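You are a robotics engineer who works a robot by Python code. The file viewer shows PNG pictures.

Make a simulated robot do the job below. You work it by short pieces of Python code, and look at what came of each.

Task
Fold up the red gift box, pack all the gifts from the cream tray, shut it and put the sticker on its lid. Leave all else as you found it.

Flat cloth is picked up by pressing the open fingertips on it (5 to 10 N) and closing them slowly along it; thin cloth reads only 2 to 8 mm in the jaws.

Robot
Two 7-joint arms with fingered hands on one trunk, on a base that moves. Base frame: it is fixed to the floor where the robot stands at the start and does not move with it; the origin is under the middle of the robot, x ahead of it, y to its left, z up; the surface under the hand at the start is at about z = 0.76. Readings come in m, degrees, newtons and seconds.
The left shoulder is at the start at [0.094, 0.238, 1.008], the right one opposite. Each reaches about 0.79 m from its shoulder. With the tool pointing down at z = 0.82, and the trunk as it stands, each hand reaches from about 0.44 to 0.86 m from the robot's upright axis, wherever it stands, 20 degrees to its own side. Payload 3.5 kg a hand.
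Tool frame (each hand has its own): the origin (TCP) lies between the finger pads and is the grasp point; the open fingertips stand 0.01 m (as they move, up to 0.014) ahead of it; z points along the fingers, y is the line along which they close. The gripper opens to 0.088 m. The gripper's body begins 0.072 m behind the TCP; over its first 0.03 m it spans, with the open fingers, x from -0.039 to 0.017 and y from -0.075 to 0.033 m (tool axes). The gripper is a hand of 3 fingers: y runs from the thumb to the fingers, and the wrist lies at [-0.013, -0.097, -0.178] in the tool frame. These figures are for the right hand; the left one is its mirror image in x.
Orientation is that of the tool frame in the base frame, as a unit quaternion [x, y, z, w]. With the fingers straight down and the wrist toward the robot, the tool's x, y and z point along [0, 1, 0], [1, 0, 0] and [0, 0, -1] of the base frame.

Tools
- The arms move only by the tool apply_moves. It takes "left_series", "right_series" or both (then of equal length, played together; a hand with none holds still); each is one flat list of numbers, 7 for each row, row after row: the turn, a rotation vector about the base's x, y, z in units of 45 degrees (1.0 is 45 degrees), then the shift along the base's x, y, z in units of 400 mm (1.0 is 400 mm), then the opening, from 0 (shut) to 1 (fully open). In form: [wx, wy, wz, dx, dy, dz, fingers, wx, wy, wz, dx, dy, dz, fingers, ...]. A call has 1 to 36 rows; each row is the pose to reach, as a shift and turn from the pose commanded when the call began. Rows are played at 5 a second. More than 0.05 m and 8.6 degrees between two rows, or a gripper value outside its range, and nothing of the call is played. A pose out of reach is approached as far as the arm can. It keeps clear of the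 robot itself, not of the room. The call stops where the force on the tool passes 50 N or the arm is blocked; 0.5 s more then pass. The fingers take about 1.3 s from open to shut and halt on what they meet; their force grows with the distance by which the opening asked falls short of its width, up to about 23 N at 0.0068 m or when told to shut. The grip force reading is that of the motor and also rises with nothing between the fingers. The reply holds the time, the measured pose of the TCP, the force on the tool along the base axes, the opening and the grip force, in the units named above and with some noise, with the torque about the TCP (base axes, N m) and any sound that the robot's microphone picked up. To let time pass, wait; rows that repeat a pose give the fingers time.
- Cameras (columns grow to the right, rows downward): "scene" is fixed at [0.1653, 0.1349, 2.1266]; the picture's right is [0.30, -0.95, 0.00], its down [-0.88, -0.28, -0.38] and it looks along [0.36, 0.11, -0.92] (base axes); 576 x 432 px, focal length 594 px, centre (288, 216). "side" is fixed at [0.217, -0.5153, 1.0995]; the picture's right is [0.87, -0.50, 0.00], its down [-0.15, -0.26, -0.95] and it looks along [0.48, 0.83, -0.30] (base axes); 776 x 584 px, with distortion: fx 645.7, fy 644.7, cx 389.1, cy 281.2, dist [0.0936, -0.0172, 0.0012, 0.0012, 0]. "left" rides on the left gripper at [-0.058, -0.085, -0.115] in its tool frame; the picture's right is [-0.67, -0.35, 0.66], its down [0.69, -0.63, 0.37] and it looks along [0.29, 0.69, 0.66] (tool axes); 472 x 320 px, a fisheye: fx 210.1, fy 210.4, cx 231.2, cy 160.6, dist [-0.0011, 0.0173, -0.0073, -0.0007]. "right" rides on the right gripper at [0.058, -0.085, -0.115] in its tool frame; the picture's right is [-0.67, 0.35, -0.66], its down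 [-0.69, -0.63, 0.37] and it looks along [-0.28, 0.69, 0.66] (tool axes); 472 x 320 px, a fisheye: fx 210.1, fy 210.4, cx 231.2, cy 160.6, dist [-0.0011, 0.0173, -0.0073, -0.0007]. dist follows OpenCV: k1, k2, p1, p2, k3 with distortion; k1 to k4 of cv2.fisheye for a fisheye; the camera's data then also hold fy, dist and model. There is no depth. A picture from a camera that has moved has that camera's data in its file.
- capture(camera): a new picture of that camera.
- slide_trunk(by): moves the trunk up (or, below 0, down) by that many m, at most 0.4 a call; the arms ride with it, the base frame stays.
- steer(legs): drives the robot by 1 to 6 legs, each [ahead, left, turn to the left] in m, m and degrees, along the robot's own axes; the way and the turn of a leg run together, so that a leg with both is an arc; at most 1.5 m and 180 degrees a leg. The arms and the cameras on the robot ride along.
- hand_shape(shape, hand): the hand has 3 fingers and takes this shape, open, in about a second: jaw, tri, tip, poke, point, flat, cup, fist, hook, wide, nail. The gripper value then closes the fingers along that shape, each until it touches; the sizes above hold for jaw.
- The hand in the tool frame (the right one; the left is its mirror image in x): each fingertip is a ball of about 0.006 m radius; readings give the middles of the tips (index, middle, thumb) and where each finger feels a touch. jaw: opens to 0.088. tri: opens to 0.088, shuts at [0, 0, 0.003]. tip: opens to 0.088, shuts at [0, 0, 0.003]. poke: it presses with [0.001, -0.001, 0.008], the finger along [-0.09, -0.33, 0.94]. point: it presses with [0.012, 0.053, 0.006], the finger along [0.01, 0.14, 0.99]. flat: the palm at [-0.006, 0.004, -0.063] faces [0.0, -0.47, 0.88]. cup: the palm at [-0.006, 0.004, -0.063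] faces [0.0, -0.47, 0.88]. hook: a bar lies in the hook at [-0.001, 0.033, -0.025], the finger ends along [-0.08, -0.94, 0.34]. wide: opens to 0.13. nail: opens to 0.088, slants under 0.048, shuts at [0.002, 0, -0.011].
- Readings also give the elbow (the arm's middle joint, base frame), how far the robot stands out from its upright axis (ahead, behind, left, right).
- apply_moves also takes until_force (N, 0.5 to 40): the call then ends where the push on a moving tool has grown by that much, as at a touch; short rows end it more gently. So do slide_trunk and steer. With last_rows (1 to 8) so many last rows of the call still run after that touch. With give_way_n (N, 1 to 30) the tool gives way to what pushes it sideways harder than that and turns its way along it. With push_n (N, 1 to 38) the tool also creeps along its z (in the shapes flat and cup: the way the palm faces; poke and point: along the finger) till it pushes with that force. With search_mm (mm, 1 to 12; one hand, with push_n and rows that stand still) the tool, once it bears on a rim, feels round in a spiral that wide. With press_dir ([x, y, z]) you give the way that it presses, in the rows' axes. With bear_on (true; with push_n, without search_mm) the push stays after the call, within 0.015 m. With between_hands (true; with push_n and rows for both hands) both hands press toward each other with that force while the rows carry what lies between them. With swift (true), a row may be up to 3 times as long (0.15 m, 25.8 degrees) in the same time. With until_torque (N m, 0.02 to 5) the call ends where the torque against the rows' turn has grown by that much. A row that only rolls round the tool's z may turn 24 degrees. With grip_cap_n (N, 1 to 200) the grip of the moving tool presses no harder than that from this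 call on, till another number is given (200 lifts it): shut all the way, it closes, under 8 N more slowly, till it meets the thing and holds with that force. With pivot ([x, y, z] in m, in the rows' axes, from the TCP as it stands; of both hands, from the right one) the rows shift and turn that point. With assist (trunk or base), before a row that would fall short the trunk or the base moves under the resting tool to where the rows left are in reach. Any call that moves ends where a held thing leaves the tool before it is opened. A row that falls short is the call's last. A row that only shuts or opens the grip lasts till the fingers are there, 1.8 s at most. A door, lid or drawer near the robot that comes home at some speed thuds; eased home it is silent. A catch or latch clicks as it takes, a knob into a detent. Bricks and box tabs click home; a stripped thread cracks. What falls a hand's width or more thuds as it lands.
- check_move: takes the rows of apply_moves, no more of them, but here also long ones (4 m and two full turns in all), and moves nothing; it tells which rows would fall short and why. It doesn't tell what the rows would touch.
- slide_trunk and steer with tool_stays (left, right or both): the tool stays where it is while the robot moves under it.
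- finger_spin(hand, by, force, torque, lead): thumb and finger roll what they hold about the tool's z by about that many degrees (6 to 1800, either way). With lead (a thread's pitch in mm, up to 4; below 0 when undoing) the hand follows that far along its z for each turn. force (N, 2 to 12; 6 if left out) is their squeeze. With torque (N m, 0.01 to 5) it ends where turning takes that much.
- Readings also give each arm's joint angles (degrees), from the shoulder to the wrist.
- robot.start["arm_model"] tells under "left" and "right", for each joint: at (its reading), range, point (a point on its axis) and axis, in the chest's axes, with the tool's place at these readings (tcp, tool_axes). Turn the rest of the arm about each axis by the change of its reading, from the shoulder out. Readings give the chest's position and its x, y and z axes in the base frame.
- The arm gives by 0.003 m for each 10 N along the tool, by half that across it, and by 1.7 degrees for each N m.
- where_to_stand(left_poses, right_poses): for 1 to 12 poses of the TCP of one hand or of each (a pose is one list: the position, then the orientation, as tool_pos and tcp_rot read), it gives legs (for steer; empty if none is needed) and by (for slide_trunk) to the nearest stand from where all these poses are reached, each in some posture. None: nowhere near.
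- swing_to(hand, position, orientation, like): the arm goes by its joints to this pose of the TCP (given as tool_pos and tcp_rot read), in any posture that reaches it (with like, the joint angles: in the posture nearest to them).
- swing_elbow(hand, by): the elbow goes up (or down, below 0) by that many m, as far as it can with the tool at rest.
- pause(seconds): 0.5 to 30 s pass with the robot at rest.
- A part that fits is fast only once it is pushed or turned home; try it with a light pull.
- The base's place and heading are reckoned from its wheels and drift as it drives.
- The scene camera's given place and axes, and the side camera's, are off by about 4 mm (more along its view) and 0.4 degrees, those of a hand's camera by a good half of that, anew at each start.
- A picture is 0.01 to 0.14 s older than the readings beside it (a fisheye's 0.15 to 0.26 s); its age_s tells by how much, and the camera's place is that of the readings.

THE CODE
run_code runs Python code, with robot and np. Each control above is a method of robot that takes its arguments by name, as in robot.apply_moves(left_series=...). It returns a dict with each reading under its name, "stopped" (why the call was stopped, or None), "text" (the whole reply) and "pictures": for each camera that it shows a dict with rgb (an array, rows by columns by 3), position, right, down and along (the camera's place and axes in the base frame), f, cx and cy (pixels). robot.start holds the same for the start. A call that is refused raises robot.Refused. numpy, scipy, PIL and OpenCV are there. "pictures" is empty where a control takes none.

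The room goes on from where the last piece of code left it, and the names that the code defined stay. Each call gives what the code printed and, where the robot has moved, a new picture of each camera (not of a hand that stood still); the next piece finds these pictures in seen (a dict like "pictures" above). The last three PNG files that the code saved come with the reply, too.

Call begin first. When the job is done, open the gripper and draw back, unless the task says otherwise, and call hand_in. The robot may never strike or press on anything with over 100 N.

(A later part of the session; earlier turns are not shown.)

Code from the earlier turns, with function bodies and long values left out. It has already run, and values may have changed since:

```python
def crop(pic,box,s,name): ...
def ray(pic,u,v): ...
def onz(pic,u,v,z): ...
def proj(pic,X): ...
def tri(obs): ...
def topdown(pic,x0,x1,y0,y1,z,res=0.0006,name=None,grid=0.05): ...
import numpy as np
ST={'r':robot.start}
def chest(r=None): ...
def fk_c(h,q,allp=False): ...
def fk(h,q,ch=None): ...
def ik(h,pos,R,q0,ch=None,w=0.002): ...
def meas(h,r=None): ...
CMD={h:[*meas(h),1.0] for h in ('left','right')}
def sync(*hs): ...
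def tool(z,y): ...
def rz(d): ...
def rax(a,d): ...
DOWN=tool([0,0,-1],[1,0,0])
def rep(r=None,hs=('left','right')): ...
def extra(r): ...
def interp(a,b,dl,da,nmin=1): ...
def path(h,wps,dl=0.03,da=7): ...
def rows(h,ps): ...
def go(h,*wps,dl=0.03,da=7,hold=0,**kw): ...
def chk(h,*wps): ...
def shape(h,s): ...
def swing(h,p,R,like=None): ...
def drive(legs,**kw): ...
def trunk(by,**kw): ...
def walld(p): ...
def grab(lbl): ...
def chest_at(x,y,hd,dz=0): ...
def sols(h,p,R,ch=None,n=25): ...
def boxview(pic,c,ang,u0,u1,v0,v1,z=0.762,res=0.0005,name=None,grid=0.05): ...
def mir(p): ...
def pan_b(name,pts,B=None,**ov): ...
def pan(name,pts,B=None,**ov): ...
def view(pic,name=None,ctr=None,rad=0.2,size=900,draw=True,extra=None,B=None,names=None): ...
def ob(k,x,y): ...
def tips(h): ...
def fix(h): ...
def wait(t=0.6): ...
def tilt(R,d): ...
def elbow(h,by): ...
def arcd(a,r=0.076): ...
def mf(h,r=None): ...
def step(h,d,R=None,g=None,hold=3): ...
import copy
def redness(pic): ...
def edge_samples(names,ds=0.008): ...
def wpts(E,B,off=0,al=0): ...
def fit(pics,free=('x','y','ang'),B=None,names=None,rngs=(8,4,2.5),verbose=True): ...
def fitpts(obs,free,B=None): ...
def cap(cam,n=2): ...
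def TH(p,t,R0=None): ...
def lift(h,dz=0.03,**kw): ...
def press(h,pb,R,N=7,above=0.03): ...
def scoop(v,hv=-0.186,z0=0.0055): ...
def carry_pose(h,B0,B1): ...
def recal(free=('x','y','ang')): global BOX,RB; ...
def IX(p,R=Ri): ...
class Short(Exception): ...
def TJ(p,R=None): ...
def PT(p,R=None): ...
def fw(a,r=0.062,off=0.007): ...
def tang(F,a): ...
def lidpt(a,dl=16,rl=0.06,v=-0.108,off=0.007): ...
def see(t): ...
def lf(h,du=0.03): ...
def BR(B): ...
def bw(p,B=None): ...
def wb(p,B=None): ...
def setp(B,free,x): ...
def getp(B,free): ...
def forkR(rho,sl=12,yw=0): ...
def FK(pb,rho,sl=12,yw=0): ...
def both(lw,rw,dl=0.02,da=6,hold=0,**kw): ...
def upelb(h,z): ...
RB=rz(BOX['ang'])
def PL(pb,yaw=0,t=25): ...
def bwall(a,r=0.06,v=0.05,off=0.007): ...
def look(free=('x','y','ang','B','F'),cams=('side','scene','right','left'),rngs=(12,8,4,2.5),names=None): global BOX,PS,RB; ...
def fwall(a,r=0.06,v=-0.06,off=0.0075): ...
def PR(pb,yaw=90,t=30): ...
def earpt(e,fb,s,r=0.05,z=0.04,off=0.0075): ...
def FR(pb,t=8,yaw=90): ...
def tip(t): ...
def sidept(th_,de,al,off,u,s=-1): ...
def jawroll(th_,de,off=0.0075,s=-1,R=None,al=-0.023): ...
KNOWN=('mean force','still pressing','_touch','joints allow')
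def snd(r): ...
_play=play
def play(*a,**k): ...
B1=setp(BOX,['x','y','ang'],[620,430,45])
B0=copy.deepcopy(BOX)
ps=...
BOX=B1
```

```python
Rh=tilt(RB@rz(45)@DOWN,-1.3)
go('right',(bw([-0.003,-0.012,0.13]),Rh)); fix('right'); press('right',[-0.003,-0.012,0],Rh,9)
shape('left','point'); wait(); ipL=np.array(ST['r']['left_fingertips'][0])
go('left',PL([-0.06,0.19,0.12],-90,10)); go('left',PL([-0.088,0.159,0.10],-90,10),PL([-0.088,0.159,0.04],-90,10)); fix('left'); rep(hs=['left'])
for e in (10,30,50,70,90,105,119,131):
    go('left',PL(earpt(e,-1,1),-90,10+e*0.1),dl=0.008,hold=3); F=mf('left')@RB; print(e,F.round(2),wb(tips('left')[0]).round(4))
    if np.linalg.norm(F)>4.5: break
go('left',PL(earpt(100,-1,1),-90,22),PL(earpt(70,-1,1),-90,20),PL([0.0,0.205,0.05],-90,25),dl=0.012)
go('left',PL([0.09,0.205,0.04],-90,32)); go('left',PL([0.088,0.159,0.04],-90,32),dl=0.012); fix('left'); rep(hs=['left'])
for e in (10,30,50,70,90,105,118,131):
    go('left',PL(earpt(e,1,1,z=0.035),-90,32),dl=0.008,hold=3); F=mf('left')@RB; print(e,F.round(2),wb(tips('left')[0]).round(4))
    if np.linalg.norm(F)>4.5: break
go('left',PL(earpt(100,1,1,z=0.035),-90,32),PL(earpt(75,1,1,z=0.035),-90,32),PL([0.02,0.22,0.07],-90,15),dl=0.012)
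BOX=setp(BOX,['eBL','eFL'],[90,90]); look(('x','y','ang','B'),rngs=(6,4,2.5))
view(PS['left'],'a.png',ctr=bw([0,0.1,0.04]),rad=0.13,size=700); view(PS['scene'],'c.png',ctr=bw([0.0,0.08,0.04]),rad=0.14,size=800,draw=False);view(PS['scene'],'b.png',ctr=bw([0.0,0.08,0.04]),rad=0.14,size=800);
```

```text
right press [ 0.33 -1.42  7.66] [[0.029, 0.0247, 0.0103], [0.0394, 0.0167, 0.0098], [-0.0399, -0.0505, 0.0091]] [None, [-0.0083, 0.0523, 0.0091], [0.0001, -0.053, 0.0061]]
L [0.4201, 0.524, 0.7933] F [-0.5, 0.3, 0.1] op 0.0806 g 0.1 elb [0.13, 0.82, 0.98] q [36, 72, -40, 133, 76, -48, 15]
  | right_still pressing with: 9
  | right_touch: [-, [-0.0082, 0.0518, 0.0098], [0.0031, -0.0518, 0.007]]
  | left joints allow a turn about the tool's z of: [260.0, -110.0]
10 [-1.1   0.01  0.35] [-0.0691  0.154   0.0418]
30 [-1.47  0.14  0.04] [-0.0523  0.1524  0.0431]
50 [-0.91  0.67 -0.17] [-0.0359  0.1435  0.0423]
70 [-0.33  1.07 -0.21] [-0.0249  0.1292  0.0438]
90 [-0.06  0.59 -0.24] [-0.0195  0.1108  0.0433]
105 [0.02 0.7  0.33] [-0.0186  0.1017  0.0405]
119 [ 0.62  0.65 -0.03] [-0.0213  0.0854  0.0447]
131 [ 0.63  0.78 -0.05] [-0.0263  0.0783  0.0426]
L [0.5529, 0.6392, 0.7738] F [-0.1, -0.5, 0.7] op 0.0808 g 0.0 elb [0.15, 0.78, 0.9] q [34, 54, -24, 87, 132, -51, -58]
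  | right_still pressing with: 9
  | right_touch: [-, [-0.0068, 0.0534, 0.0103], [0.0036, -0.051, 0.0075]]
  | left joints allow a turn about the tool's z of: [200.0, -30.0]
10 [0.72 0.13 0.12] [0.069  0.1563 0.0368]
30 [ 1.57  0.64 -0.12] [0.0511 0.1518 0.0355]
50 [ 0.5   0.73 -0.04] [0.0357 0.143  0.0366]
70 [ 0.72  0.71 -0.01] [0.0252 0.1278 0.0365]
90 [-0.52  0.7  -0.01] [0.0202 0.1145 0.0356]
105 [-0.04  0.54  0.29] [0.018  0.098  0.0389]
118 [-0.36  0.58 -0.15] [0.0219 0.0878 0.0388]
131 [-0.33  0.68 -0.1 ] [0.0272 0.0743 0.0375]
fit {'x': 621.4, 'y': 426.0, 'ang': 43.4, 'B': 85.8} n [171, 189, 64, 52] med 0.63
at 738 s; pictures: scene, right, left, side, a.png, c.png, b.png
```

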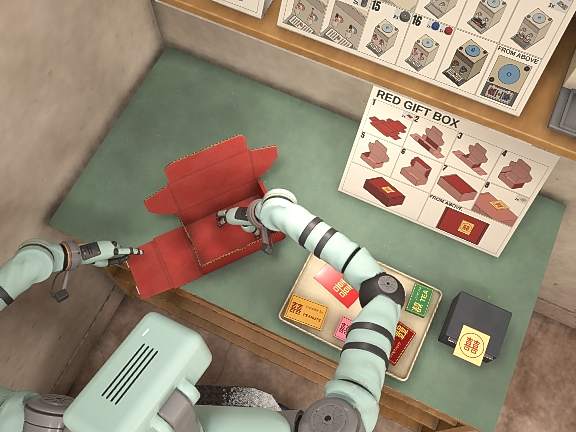

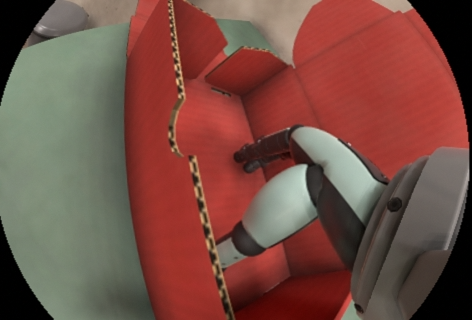

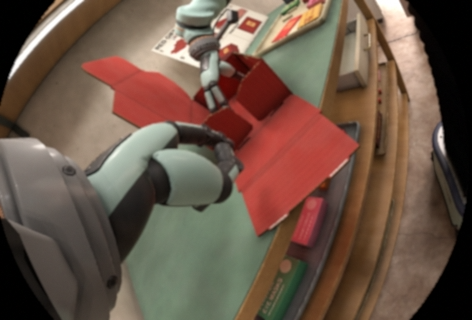

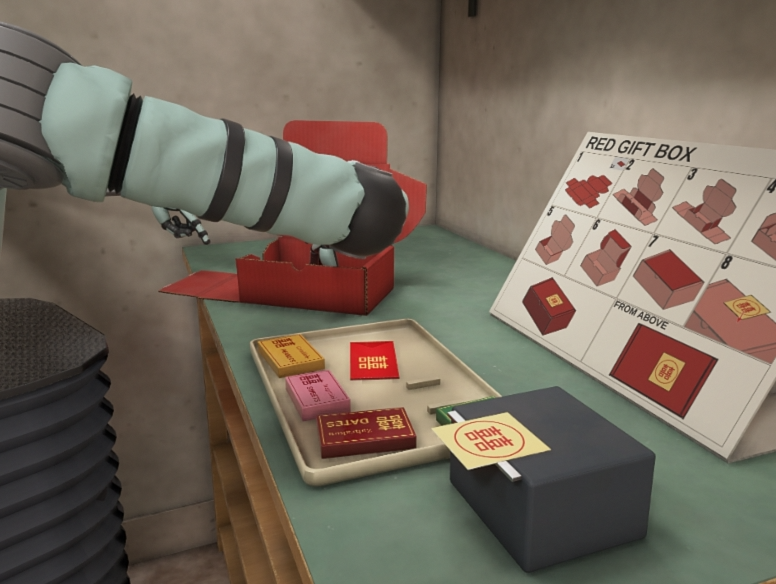

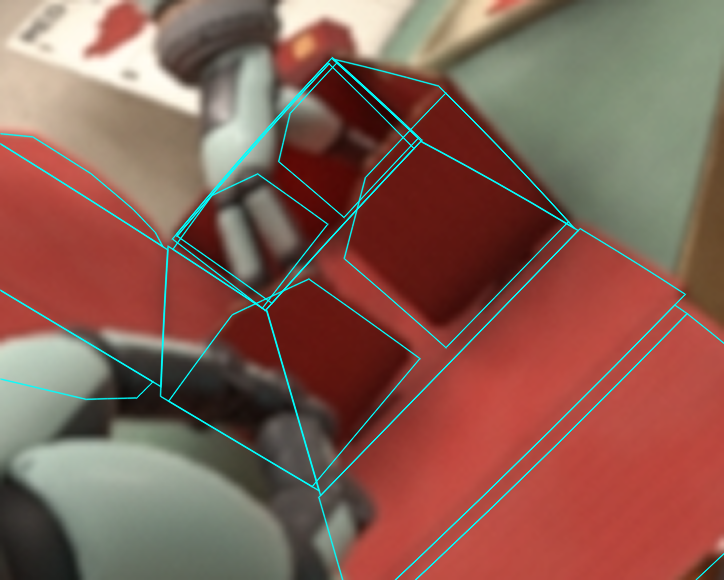

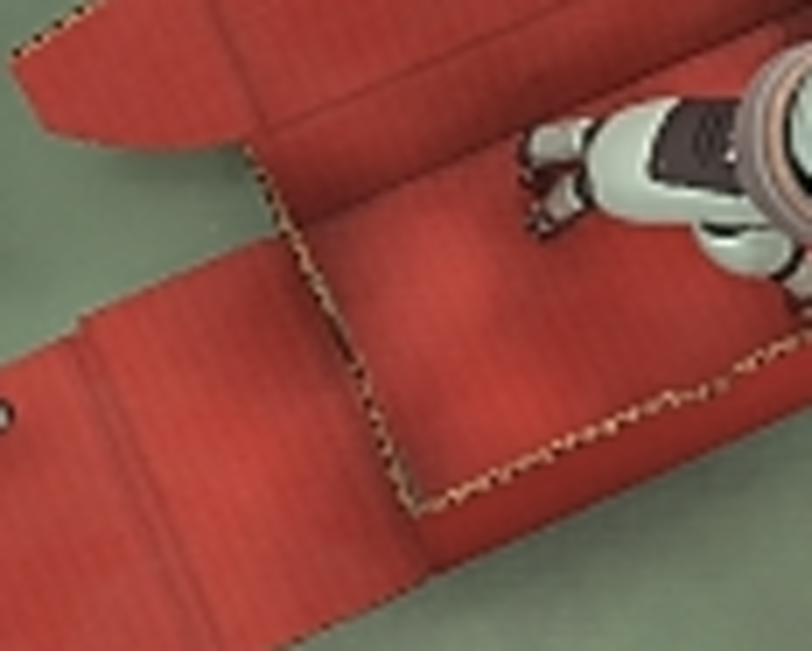

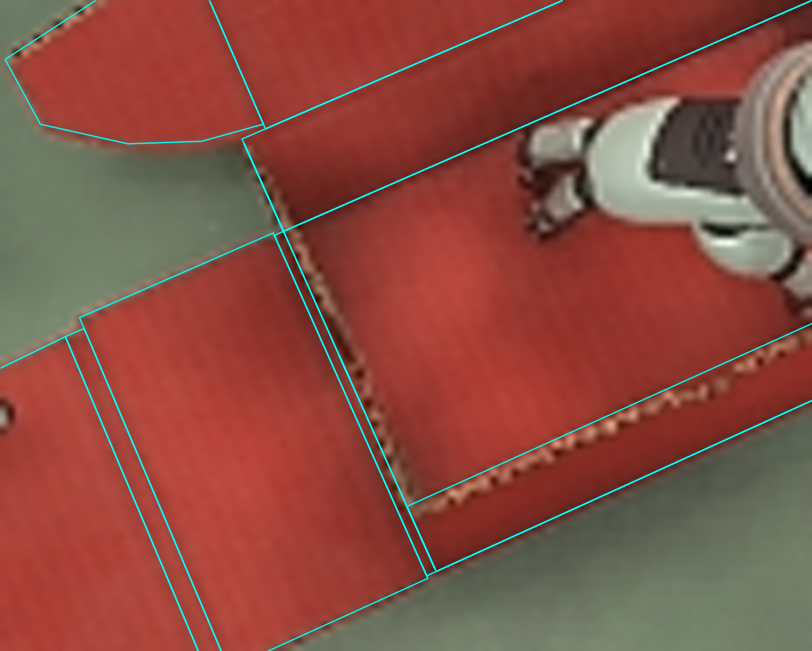

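```python
BOX=setp(BOX,['eBL','eFL','F'],[93,93,88])
lift('right',0.115); go('right',(bw([-0.072,-0.035,0.12]),RB@DOWN,0.4)); fix('right')
go('right',(bw([-0.0705,-0.035,0.047]),),dl=0.015); go('right',(None,None,0.0),hold=3)
r=go('right',(None,),hold=6,push_n=8,press_dir=[0,0,-1],bear_on=True); print(mf('right')@RB,wb(meas('right')[0]),ST['r']['right_fingertips'])
shape('left','flat'); wait(); mL=np.array(ST['r']['left_fingertips'][1]); print(mL)
def FL(pb,t=8,yaw=-90): R=tilt(RB@rz(yaw)@DOWN,-t); return (bw(pb)-R@mL,R)
look(('x','y','ang','B'),rngs=(6,4,2.5))
go('left',FL([-0.005,0.285,0.06],4)); go('left',FL([-0.005,0.282,-0.012],6),dl=0.015); fix('left'); rep(hs=['left'])
r=go('left',FL([-0.005,0.249,-0.017],6),dl=0.004,until_force=2.5); print(r['stopped'],wb(tips('left')).round(4),r.get('left_touch'))
view(cap('left'),'a.png',ctr=bw([0,0.22,0.0]),rad=0.13,size=700);
```

```text
[-0.34454049 -0.07342922  7.08      ] [-0.07130965 -0.03674579  0.0437    ] [[0.0052, 0.0027, 0.0037], [-0.0086, 0.002, 0.0022], [0.0002, -0.0081, 0.0017]]
[ 0.0081  0.0881 -0.0156]
fit {'x': 617.8, 'y': 422.3, 'ang': 43.0, 'B': 85.1} n [165, 199, 114, 83] med 0.37
L [0.3574, 0.6817, 0.7237] F [1.5, -0.5, 0.1] op 0.0806 g 0.1 elb [0.04, 0.83, 1.03] q [10, 86, -28, 116, 120, -35, -49]
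  | right_still pressing with: 8
  | right_touch: [[0.0047, -0.001, 0.0027], [-0.0074, -0.0008, 0.0028], [-0.0006, -0.0044, 0.0028]]
  | left joints allow a turn about the tool's z of: [220.0, -10.0]
stopped in row 9 (left hand): the force on the tool changed by as much as was asked; the commanded pose now lies on the row's line, as far along as the tool got [[-0.0232  0.2597 -0.0104]
 [-0.0033  0.252  -0.0175]
 [-0.0461  0.2941  0.0069]] None
at 758 s; pictures: scene, right, left, side, a.png
```

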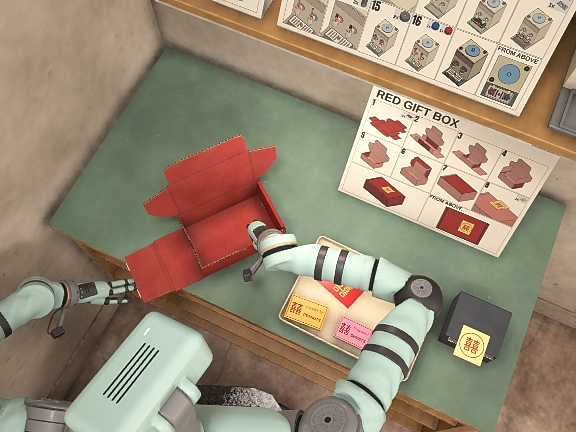

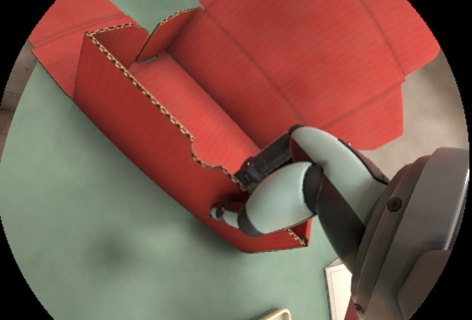

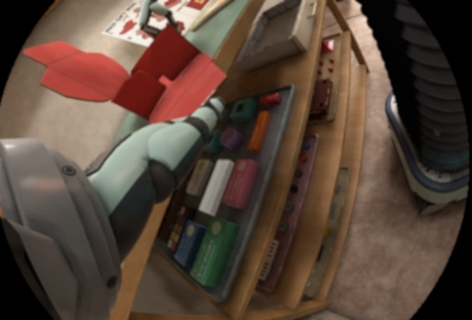

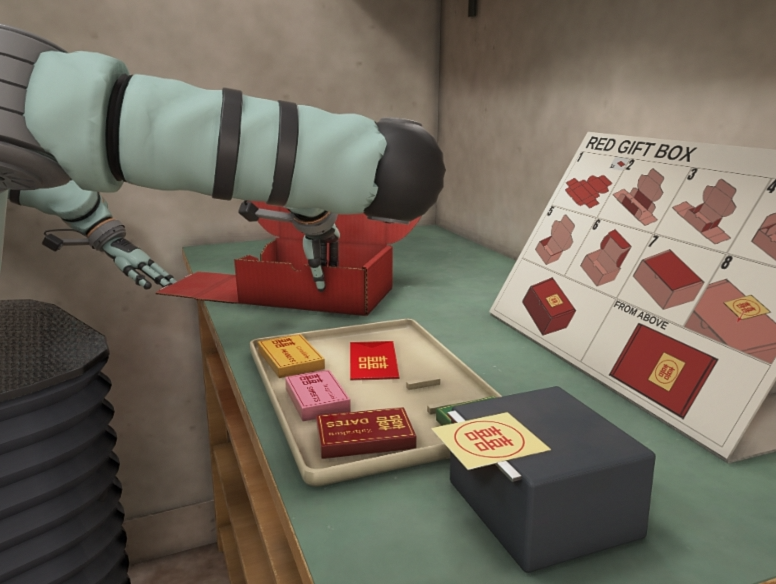

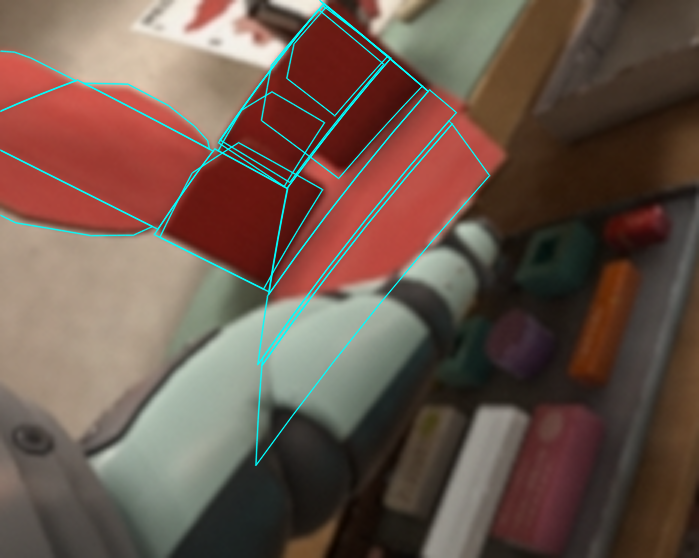

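```python
T=tips('left')
view(cap('side',3),'a.png',ctr=bw([-0.02,0.25,0.0]),rad=0.08,size=800,extra=T,names=['iL','sL'])
view(cap('scene',3),'b.png',ctr=bw([-0.02,0.25,0.0]),rad=0.1,size=800,extra=T,names=['iL','sL']); wait(); print(mf('left'),ST['r'].get('left_touch'))
```

```text
[ 0.07  0.3  -0.33] None
at 758 s; pictures: scene, side, a.png, b.png
```

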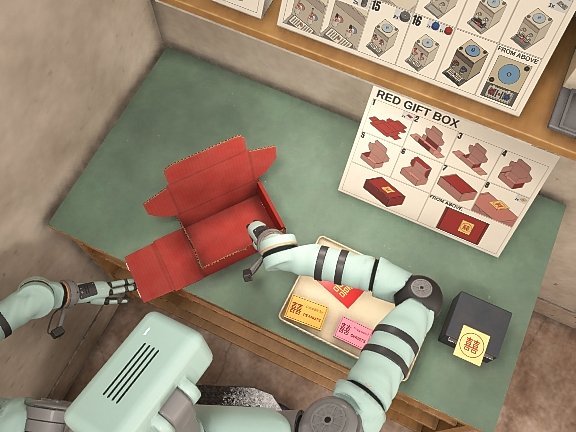

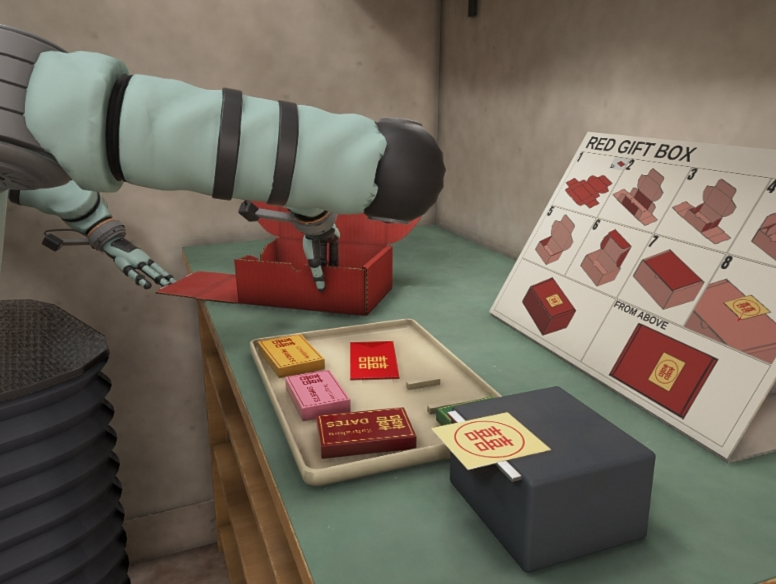

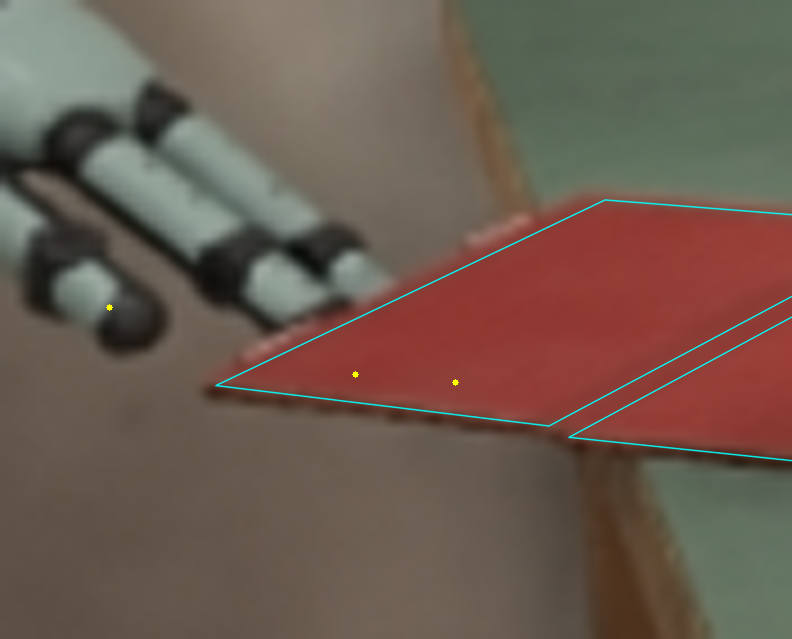

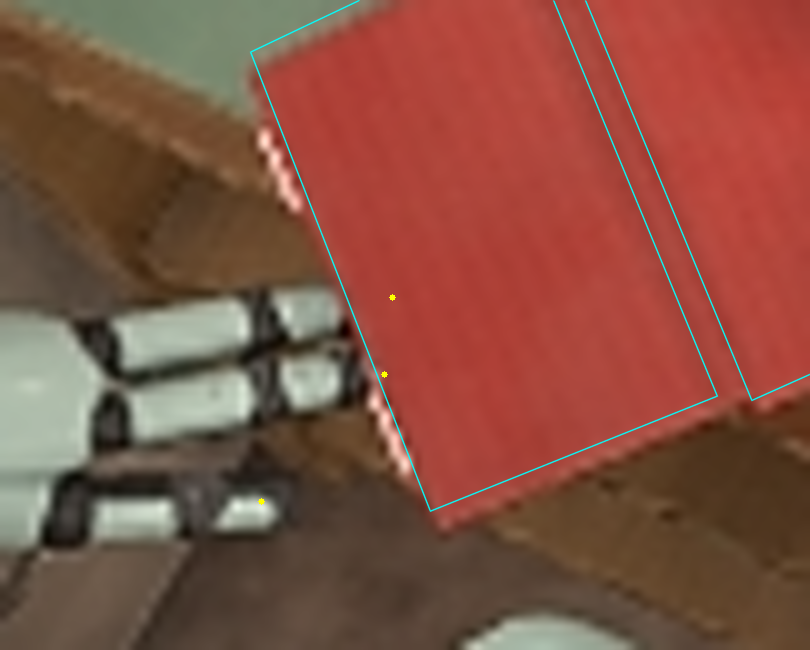

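```python
BOX['ang']=43.6; RB=rz(BOX['ang']); sync('left')
for th_,de,al,off,u,t in [(3,3,-.0145,.0145,-.004,6),(10,9,-.0175,.0115,-.004,6),(16,15,-.0195,.009,-.004,6),(24,22,-.021,.008,-.004,6),(35,27,-.024,.008,-.01,6),(48,27,-.026,.008,-.015,6),(62,26,-.026,.008,-.015,4),(76,26,-.026,.008,-.015,2),(88,26,-.026,.008,-.015,0)]:
    go('left',FL(sidept(th_,de,al,off,u,1),t),dl=0.007,hold=3); F=mf('left')@RB; print(th_,F.round(2),ST['r'].get('left_touch'),(mf('right')@RB).round(1))
    if np.linalg.norm(F)>5: break
BOX=setp(BOX,['sL','rL+iL'],[th_,de/2]); look(('x','y','ang','B'),rngs=(6,4,2.5))
view(cap('right',4),'a.png',ctr=bw([-0.05,0.1,0.06]),rad=0.08,size=800,draw=False)
view(cap('left',4),'c.png',ctr=bw([-0.06,0.1,0.06]),rad=0.07,size=800,draw=False); view(PS['scene'],'b.png',ctr=bw([0.0,0.08,0.04]),rad=0.16,size=800,draw=False);
```

```text
3 [ 0.09  0.46 -0.33] [None, [0.009, 0.0774, -0.028], None] [ 0.3 -3.   7.2]
10 [-0.06  0.56 -0.34] [None, [0.0091, 0.0806, -0.0426], None] [ 0.5 -2.7  7.2]
16 [-0.25  0.61 -0.73] [None, [0.0092, 0.0778, -0.0366], None] [-0.1 -3.   7.4]
24 [ 0.07  0.43 -1.18] [None, [0.0088, 0.084, -0.0319], None] [ 0.2 -3.   6.8]
35 [ 0.29  0.71 -0.48] [None, [0.0121, 0.0952, -0.0149], None] [-0.1 -2.8  8.2]
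48 [ 0.33  1.18 -0.25] [None, [0.0111, 0.0977, -0.0182], None] [ 0.5 -2.8  7.6]
62 [-0.12  1.02 -0.21] [None, [0.0113, 0.0961, -0.0159], None] [ 0.5 -2.8  7.3]
76 [ 0.25  0.52 -0.18] [None, [0.0114, 0.0946, -0.0153], None] [ 1.  -2.1  7.4]
88 [-0.04  1.18  0.72] [None, [0.0102, 0.0954, -0.0155], None] [ 0.7 -2.   7.4]
fit {'x': 618.0, 'y': 424.4, 'ang': 44.4, 'B': 85.5} n [150, 256, 92, 183] med 0.67
at 774 s; pictures: scene, left, side, a.png, c.png, b.png
```

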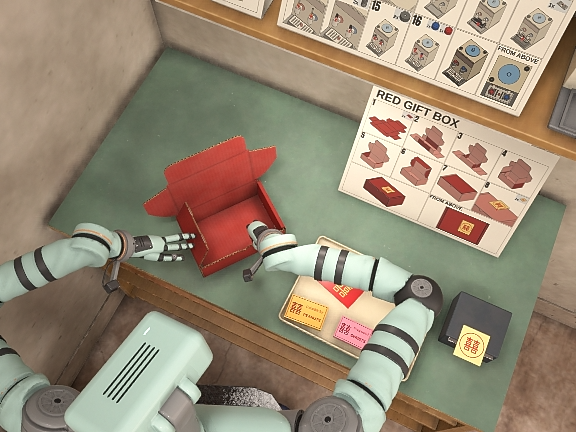

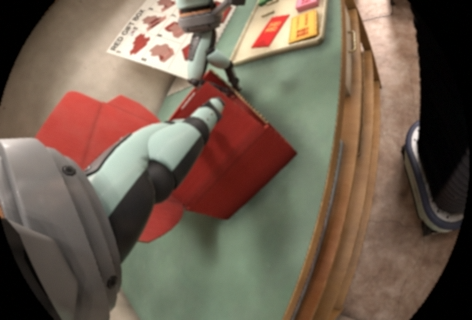

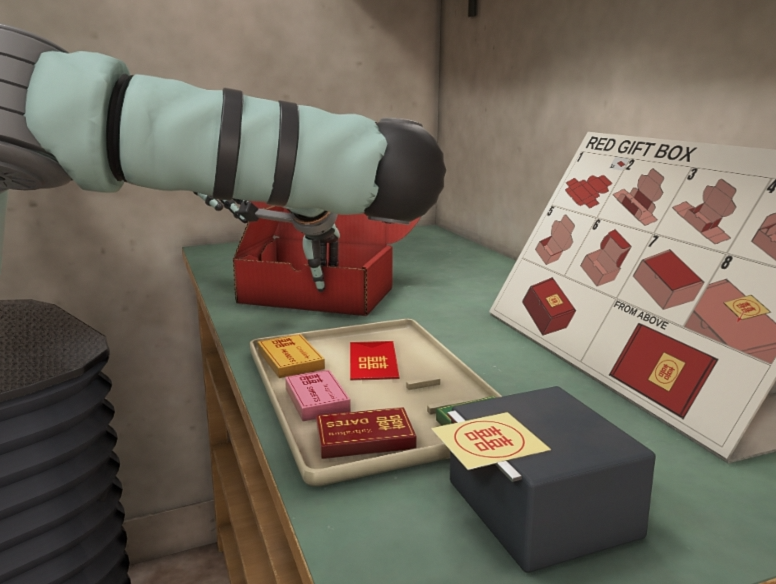

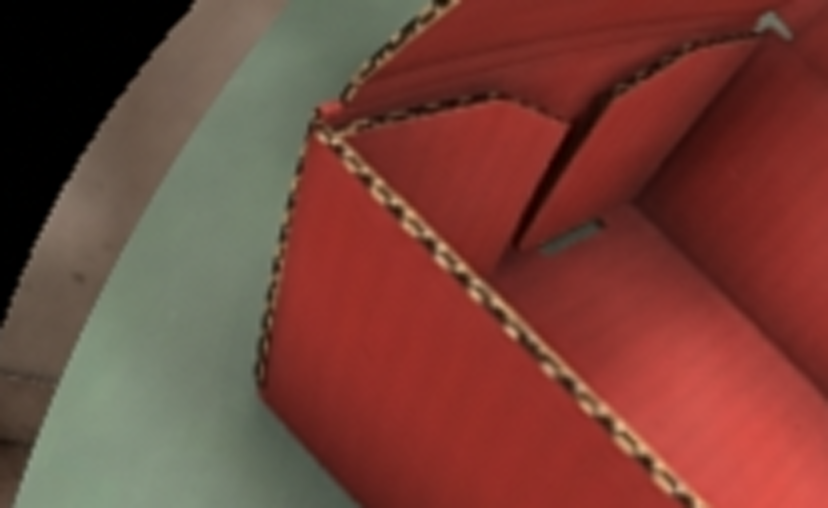

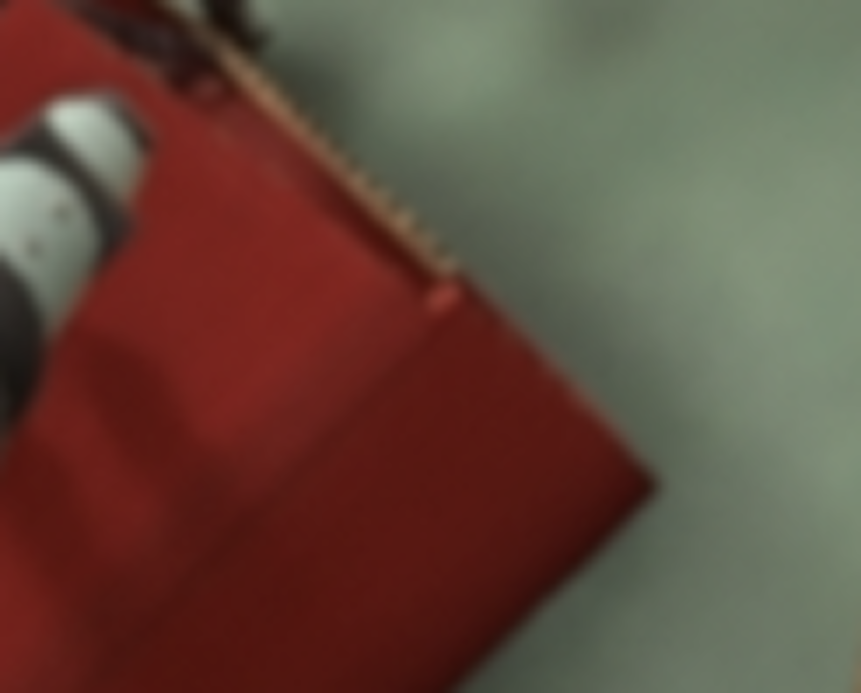

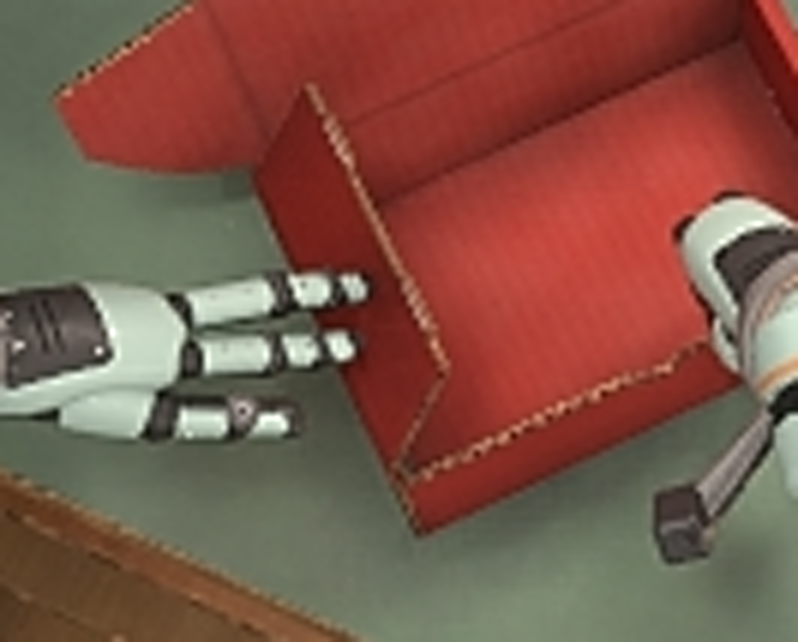

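```python
for th_,de,al,off,u,t in [(90,40,-.024,.008,-.008,-3),(90,55,-.022,.008,0,-7),(90,70,-.022,.008,0,-11),(90,85,-.022,.0075,0,-15),(90,100,-.022,.007,0,-19)]:
    go('left',FL(sidept(th_,de,al,off,u,1),t),dl=0.007,hold=3); F=mf('left')@RB; print(de,F.round(2),(mf('right')@RB).round(1))
    if np.linalg.norm(F)>5: raise Short('force')
go('left',*[FL(sidept(a,b,-.022,o,0,1),t) for a,b,o,t in [(90,75,.008,-12),(88,50,.008,-5),(70,40,.01,0),(55,30,.02,0)]],dl=0.012)
RjL=RB@rz(-90)@DOWN
go('left',(bw([0,0.24,0.135]),RjL)); shape('left','jaw'); go('left',(None,None,0.72),hold=2); rep(hs=['left'])
go('left',jawroll(60,58,0.025,1,RjL),dl=0.015); fix('left')
for th_,de in [(68,62),(80,62),(90,66),(90,85),(90,100),(90,118),(90,135),(90,150)]:
    p,R,g=jawroll(th_,de,0.0075,1,RjL)
    go('left',(p+RB@[0,0.001,0],R,g),dl=0.007,hold=3); F=mf('left')@RB; print(th_,de,F.round(2),ST['r']['left_opening'],ST['r'].get('left_touch'),(mf('right')@RB).round(1)); 
    if np.linalg.norm(F)>6: break
view(cap('right',3),'a.png',ctr=bw([-0.02,0.08,0.05]),rad=0.1,size=800,draw=False)
view(cap('left',3),'c.png',ctr=bw([-0.02,0.08,0.05]),rad=0.1,size=800,draw=False);
```

```text
40 [-0.6   1.7   0.57] [ 0.9 -2.1  7. ]
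55 [-0.08  1.31  0.92] [-1.2 -1.6  7.4]
70 [0.69 0.45 1.6 ] [-1.  -1.   7.3]
85 [ 0.67 -0.11  1.78] [-0.9 -1.2  6.9]
100 [ 0.48 -0.32  1.62] [-0.9 -0.6  7.8]
L [0.4499, 0.5965, 0.894] F [-1.9, -0.6, -0.3] op 0.0666 g 0.0 elb [0.15, 0.83, 1.07] q [57, 84, -39, 125, 112, -65, 10]
  | left_mean force: [-0.11, -0.07, -0.03]
  | right_mean force: [-0.63, -2.21, 7.54]
  | right_still pressing with: 8
  | right_touch: [[0.0044, -0.001, 0.0027], [-0.0088, -0.001, 0.0018], [0.0003, -0.0044, 0.0014]]
  | left joints allow a turn about the tool's z of: [80.0, -100.0]
68 62 [ 0.17 -0.51 -0.31] 0.0671 None [-1.2 -0.8  7.5]
80 62 [ 0.17  0.14 -0.01] 0.0656 [[-0.0078, 0.04, 0.0089], None, None] [-1.2  0.1  7.2]
90 66 [-0.08  0.42  0.48] 0.0662 [[-0.0076, 0.041, 0.0089], None, None] [-0.9  0.1  7.3]
90 85 [-0.11  0.26  0.71] 0.0656 [None, [0.0063, 0.0372, 0.0098], None] [-0.6  0.2  7.6]
90 100 [-0.36 -0.78  1.17] 0.0663 [None, [0.0076, 0.0396, 0.0095], None] [-1.   0.5  7.1]
90 118 [-0.15  0.2   1.76] 0.0529 [None, [0.009, 0.0331, 0.0101], None] [ 0.3 -1.4  8.5]
90 135 [-0.1   2.4   4.21] 0.0403 [[-0.0054, 0.0233, 0.007], [0.0115, 0.0247, 0.0092], [0.0001, -0.0216, 0.0025]] [ 0.5 -1.7  8.9]
90 150 [-0.56  1.88  2.39] 0.032 [[-0.0051, 0.0172, 0.0061], [0.0105, 0.0183, 0.0059], [-0.0003, -0.0169, 0.004]] [-0.3 -1.4  7.3]
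at 803 s; pictures: scene, left, side, a.png, c.png
```

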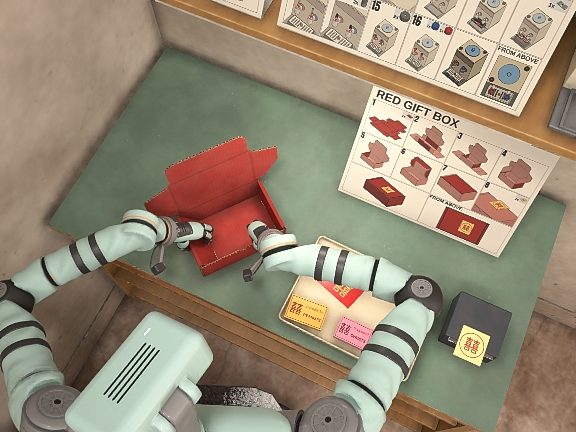

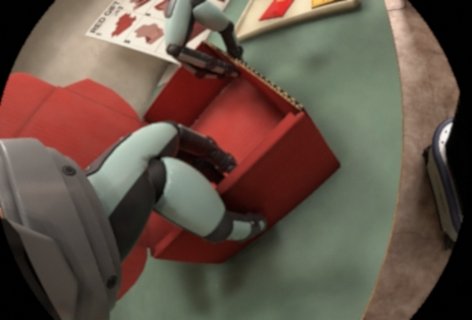

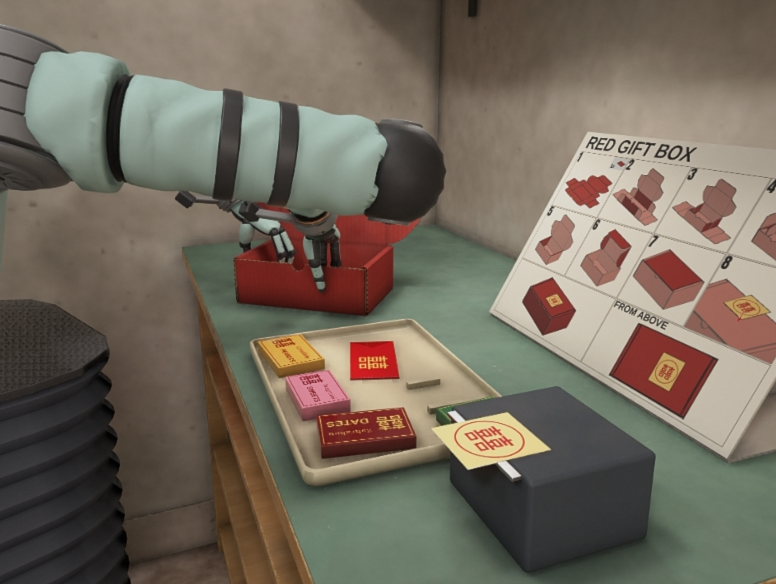

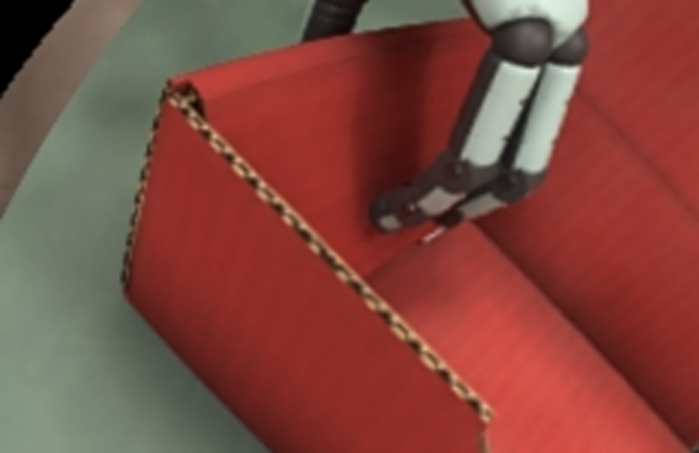

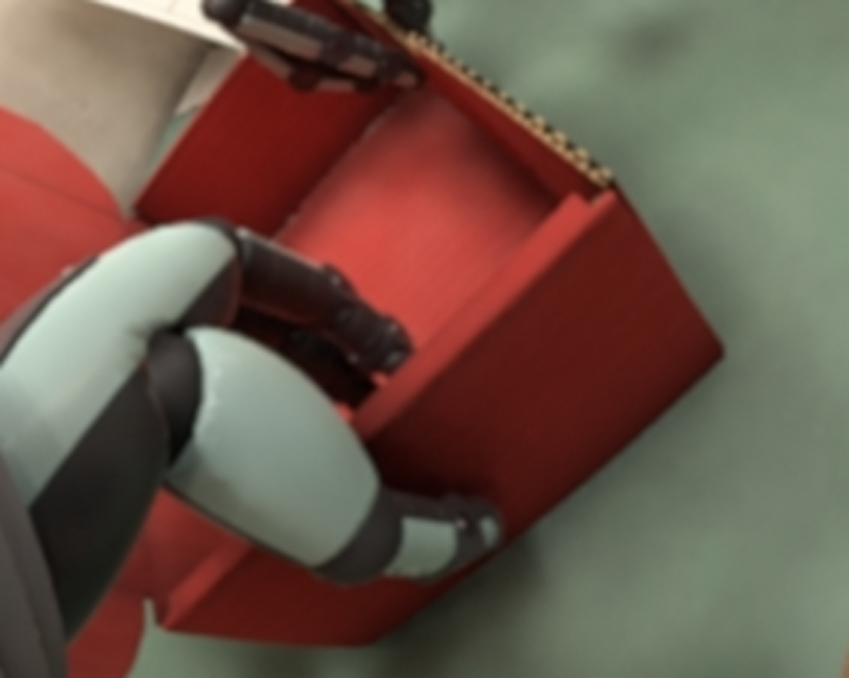

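```python
LOG=[]
for th_,de in [(90,161),(90,171),(90,180)]:
    p,R,g=jawroll(th_,de,0.0075,1,RjL); p=p+RB@[0,0.0015,0]+[0,0,0.002*(de>165)]
    r=go('left',(p,R,g),dl=0.005,hold=3); LOG.append(r['text']); F=mf('left')@RB; print(th_,de,round(g*0.088,4),F.round(2),ST['r']['left_opening'],ST['r']['left_finger_force'],(mf('right')@RB).round(1)); 
r=go('left',(None,None,0.0),hold=6); rep(hs=['left']); print(wb(tips('left')).round(4))
view(cap('right',3),'a.png',ctr=bw([0.0,0.1,0.03]),rad=0.08,size=800,draw=False)
for g in (0.16,0.24,0.4):
    r=go('left',(None,None,g),hold=3); print(g,ST['r']['left_opening'],ST['r']['left_finger_force'],mf('left'),ST['r'].get('left_touch'))
snd(wait(2))
view(cap('right',3),'b.png',ctr=bw([0.0,0.1,0.03]),rad=0.08,size=800,draw=False);
```

```text
90 161 0.0274 [0.33 2.21 3.21] 0.0268 0.8 [-0.3 -1.4  8. ]
90 171 0.019 [-0.22 -1.01  2.58] 0.0212 12.0 [ 1.3 -1.3  7.8]
90 180 0.011 [-0.34 -5.17  6.97] 0.0218 23.2 [1.  1.1 7.3]
L [0.544, 0.499, 0.7897] F [1.5, -1.8, 5.5] op 0.0206 g 22.8 elb [0.26, 0.76, 0.97] q [63, 53, -53, 106, 87, -65, 18]
  | left_mean force: [1.71, -2.4, 5.96]
  | left_touch: [[-0.004, 0.0112, 0.0032], [0.0094, 0.0117, 0.0005], [-0.0004, -0.0073, 0.0007]]
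  | right_mean force: [0.13, 0.38, 7.97]
  | right_still pressing with: 8
  | right_touch: [[0.0047, -0.0013, 0.0032], [-0.008, -0.0011, 0.0032], [-0.0008, -0.004, 0.0018]]
  | left joints allow a turn about the tool's z of: [250.0, -100.0]
[[-0.0046  0.09    0.0272]
 [ 0.0084  0.0887  0.0268]
 [-0.001   0.1173  0.0275]]
0.16 0.0165 14.6 [-0.69 -0.31  1.41] [[-0.0056, 0.0109, 0.003], [0.0091, 0.0104, 0.0034], [-0.0001, -0.0077, 0.0015]]
0.24 0.021 0.0 [ 0.24 -0.24  1.44] [[-0.0053, 0.0111, 0.0036], None, None]
0.4 0.0345 0.0 [-0.15 -0.11 -0.02] None
at 816 s; pictures: scene, left, side, a.png, b.png
```

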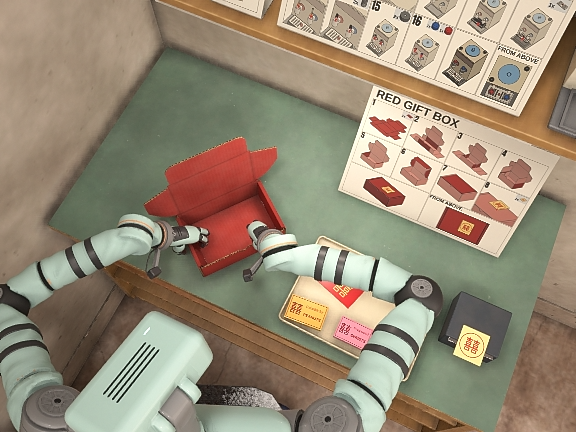

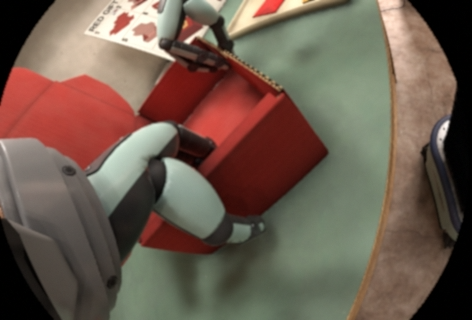

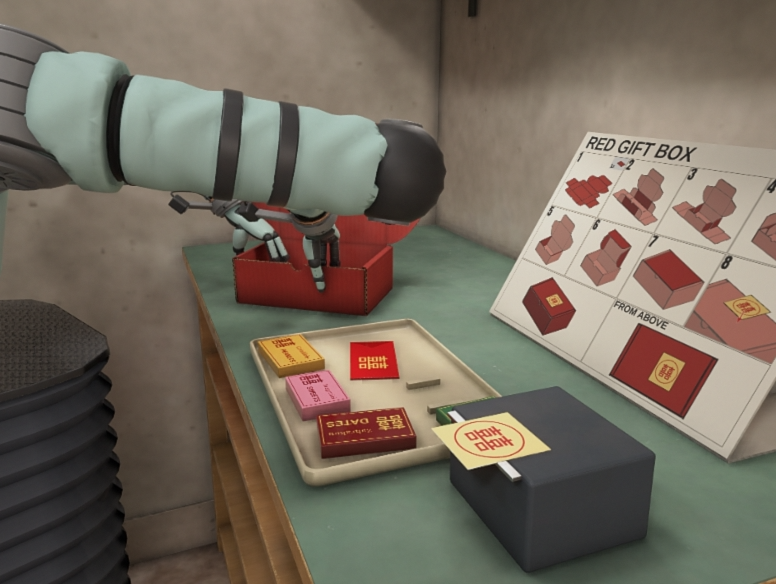

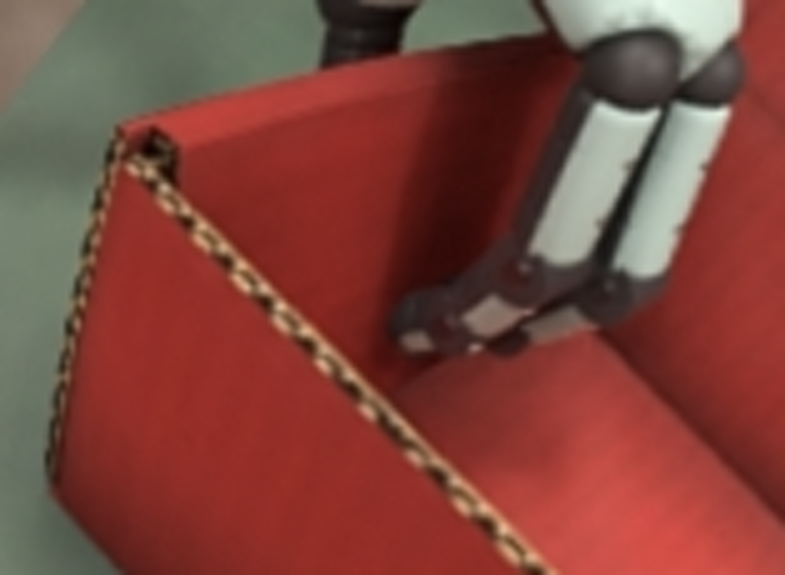

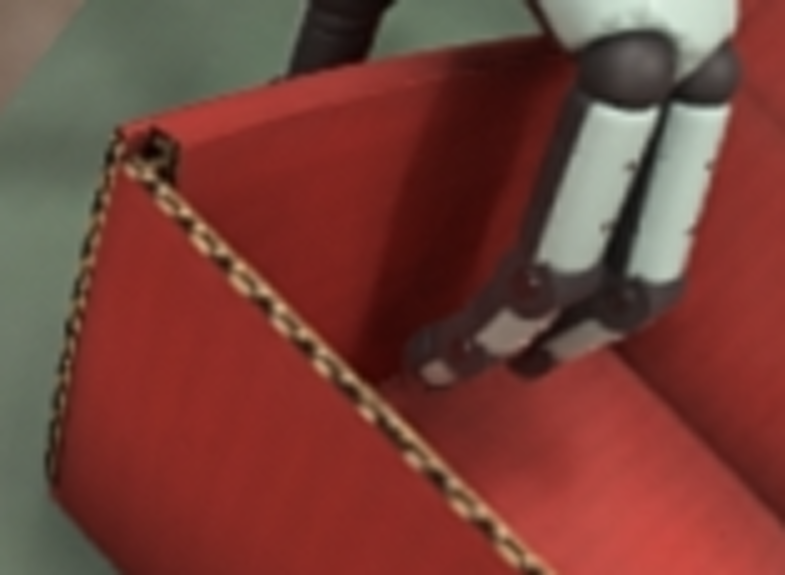

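```python
go('left',(bw([0,0.101,0.018]),RjL,0.42),dl=0.005,hold=2); print(mf('left'),ST['r'].get('left_touch'))
r=go('left',(None,None,0.0),hold=4); print(ST['r']['left_opening'],ST['r']['left_finger_force'],mf('left')@RB,ST['r'].get('left_touch'))
for v,z in [(0.103,0.019),(0.1055,0.0195),(0.1055,0.0195)]:
    r=go('left',(bw([0,v,z]),),hold=5); print(v,ST['r']['left_opening'],ST['r']['left_finger_force'],(mf('left')@RB).round(1),ST['r'].get('left_touch'),(mf('right')@RB).round(1))
view(cap('right',3),'a.png',ctr=bw([0.0,0.1,0.03]),rad=0.08,size=800,draw=False);
```

```text
[ 0.28 -0.01 -0.12] None
0.0102 23.0 [0.9518764  3.00107169 0.18      ] [[-0.0041, 0.0031, 0.0008], [0.0094, 0.0035, 0.0004], [0.001, -0.0059, 0.001]]
0.103 0.0087 22.9 [ 1.9  3.2 -1.2] [[-0.0056, 0.0047, 0.0023], [0.0094, 0.0039, 0.0003], [-0.0002, -0.0052, 0.0008]] [-2.3 -5.1  7.6]
0.1055 0.0088 23.3 [ 0.9  2.1 -1.6] [[-0.0056, 0.0043, 0.002], [0.0086, 0.0045, 0.0011], [-0.0008, -0.0045, 0.0007]] [-2.7 -3.3  7.7]
0.1055 0.0096 23.0 [ 1.3  2.2 -1.4] [[-0.0049, 0.0043, 0.0016], [0.0074, 0.0047, 0.001], [-0.0007, -0.0065, 0.0007]] [-2.7 -3.1  7.6]
at 823 s; pictures: scene, left, side, a.png
```

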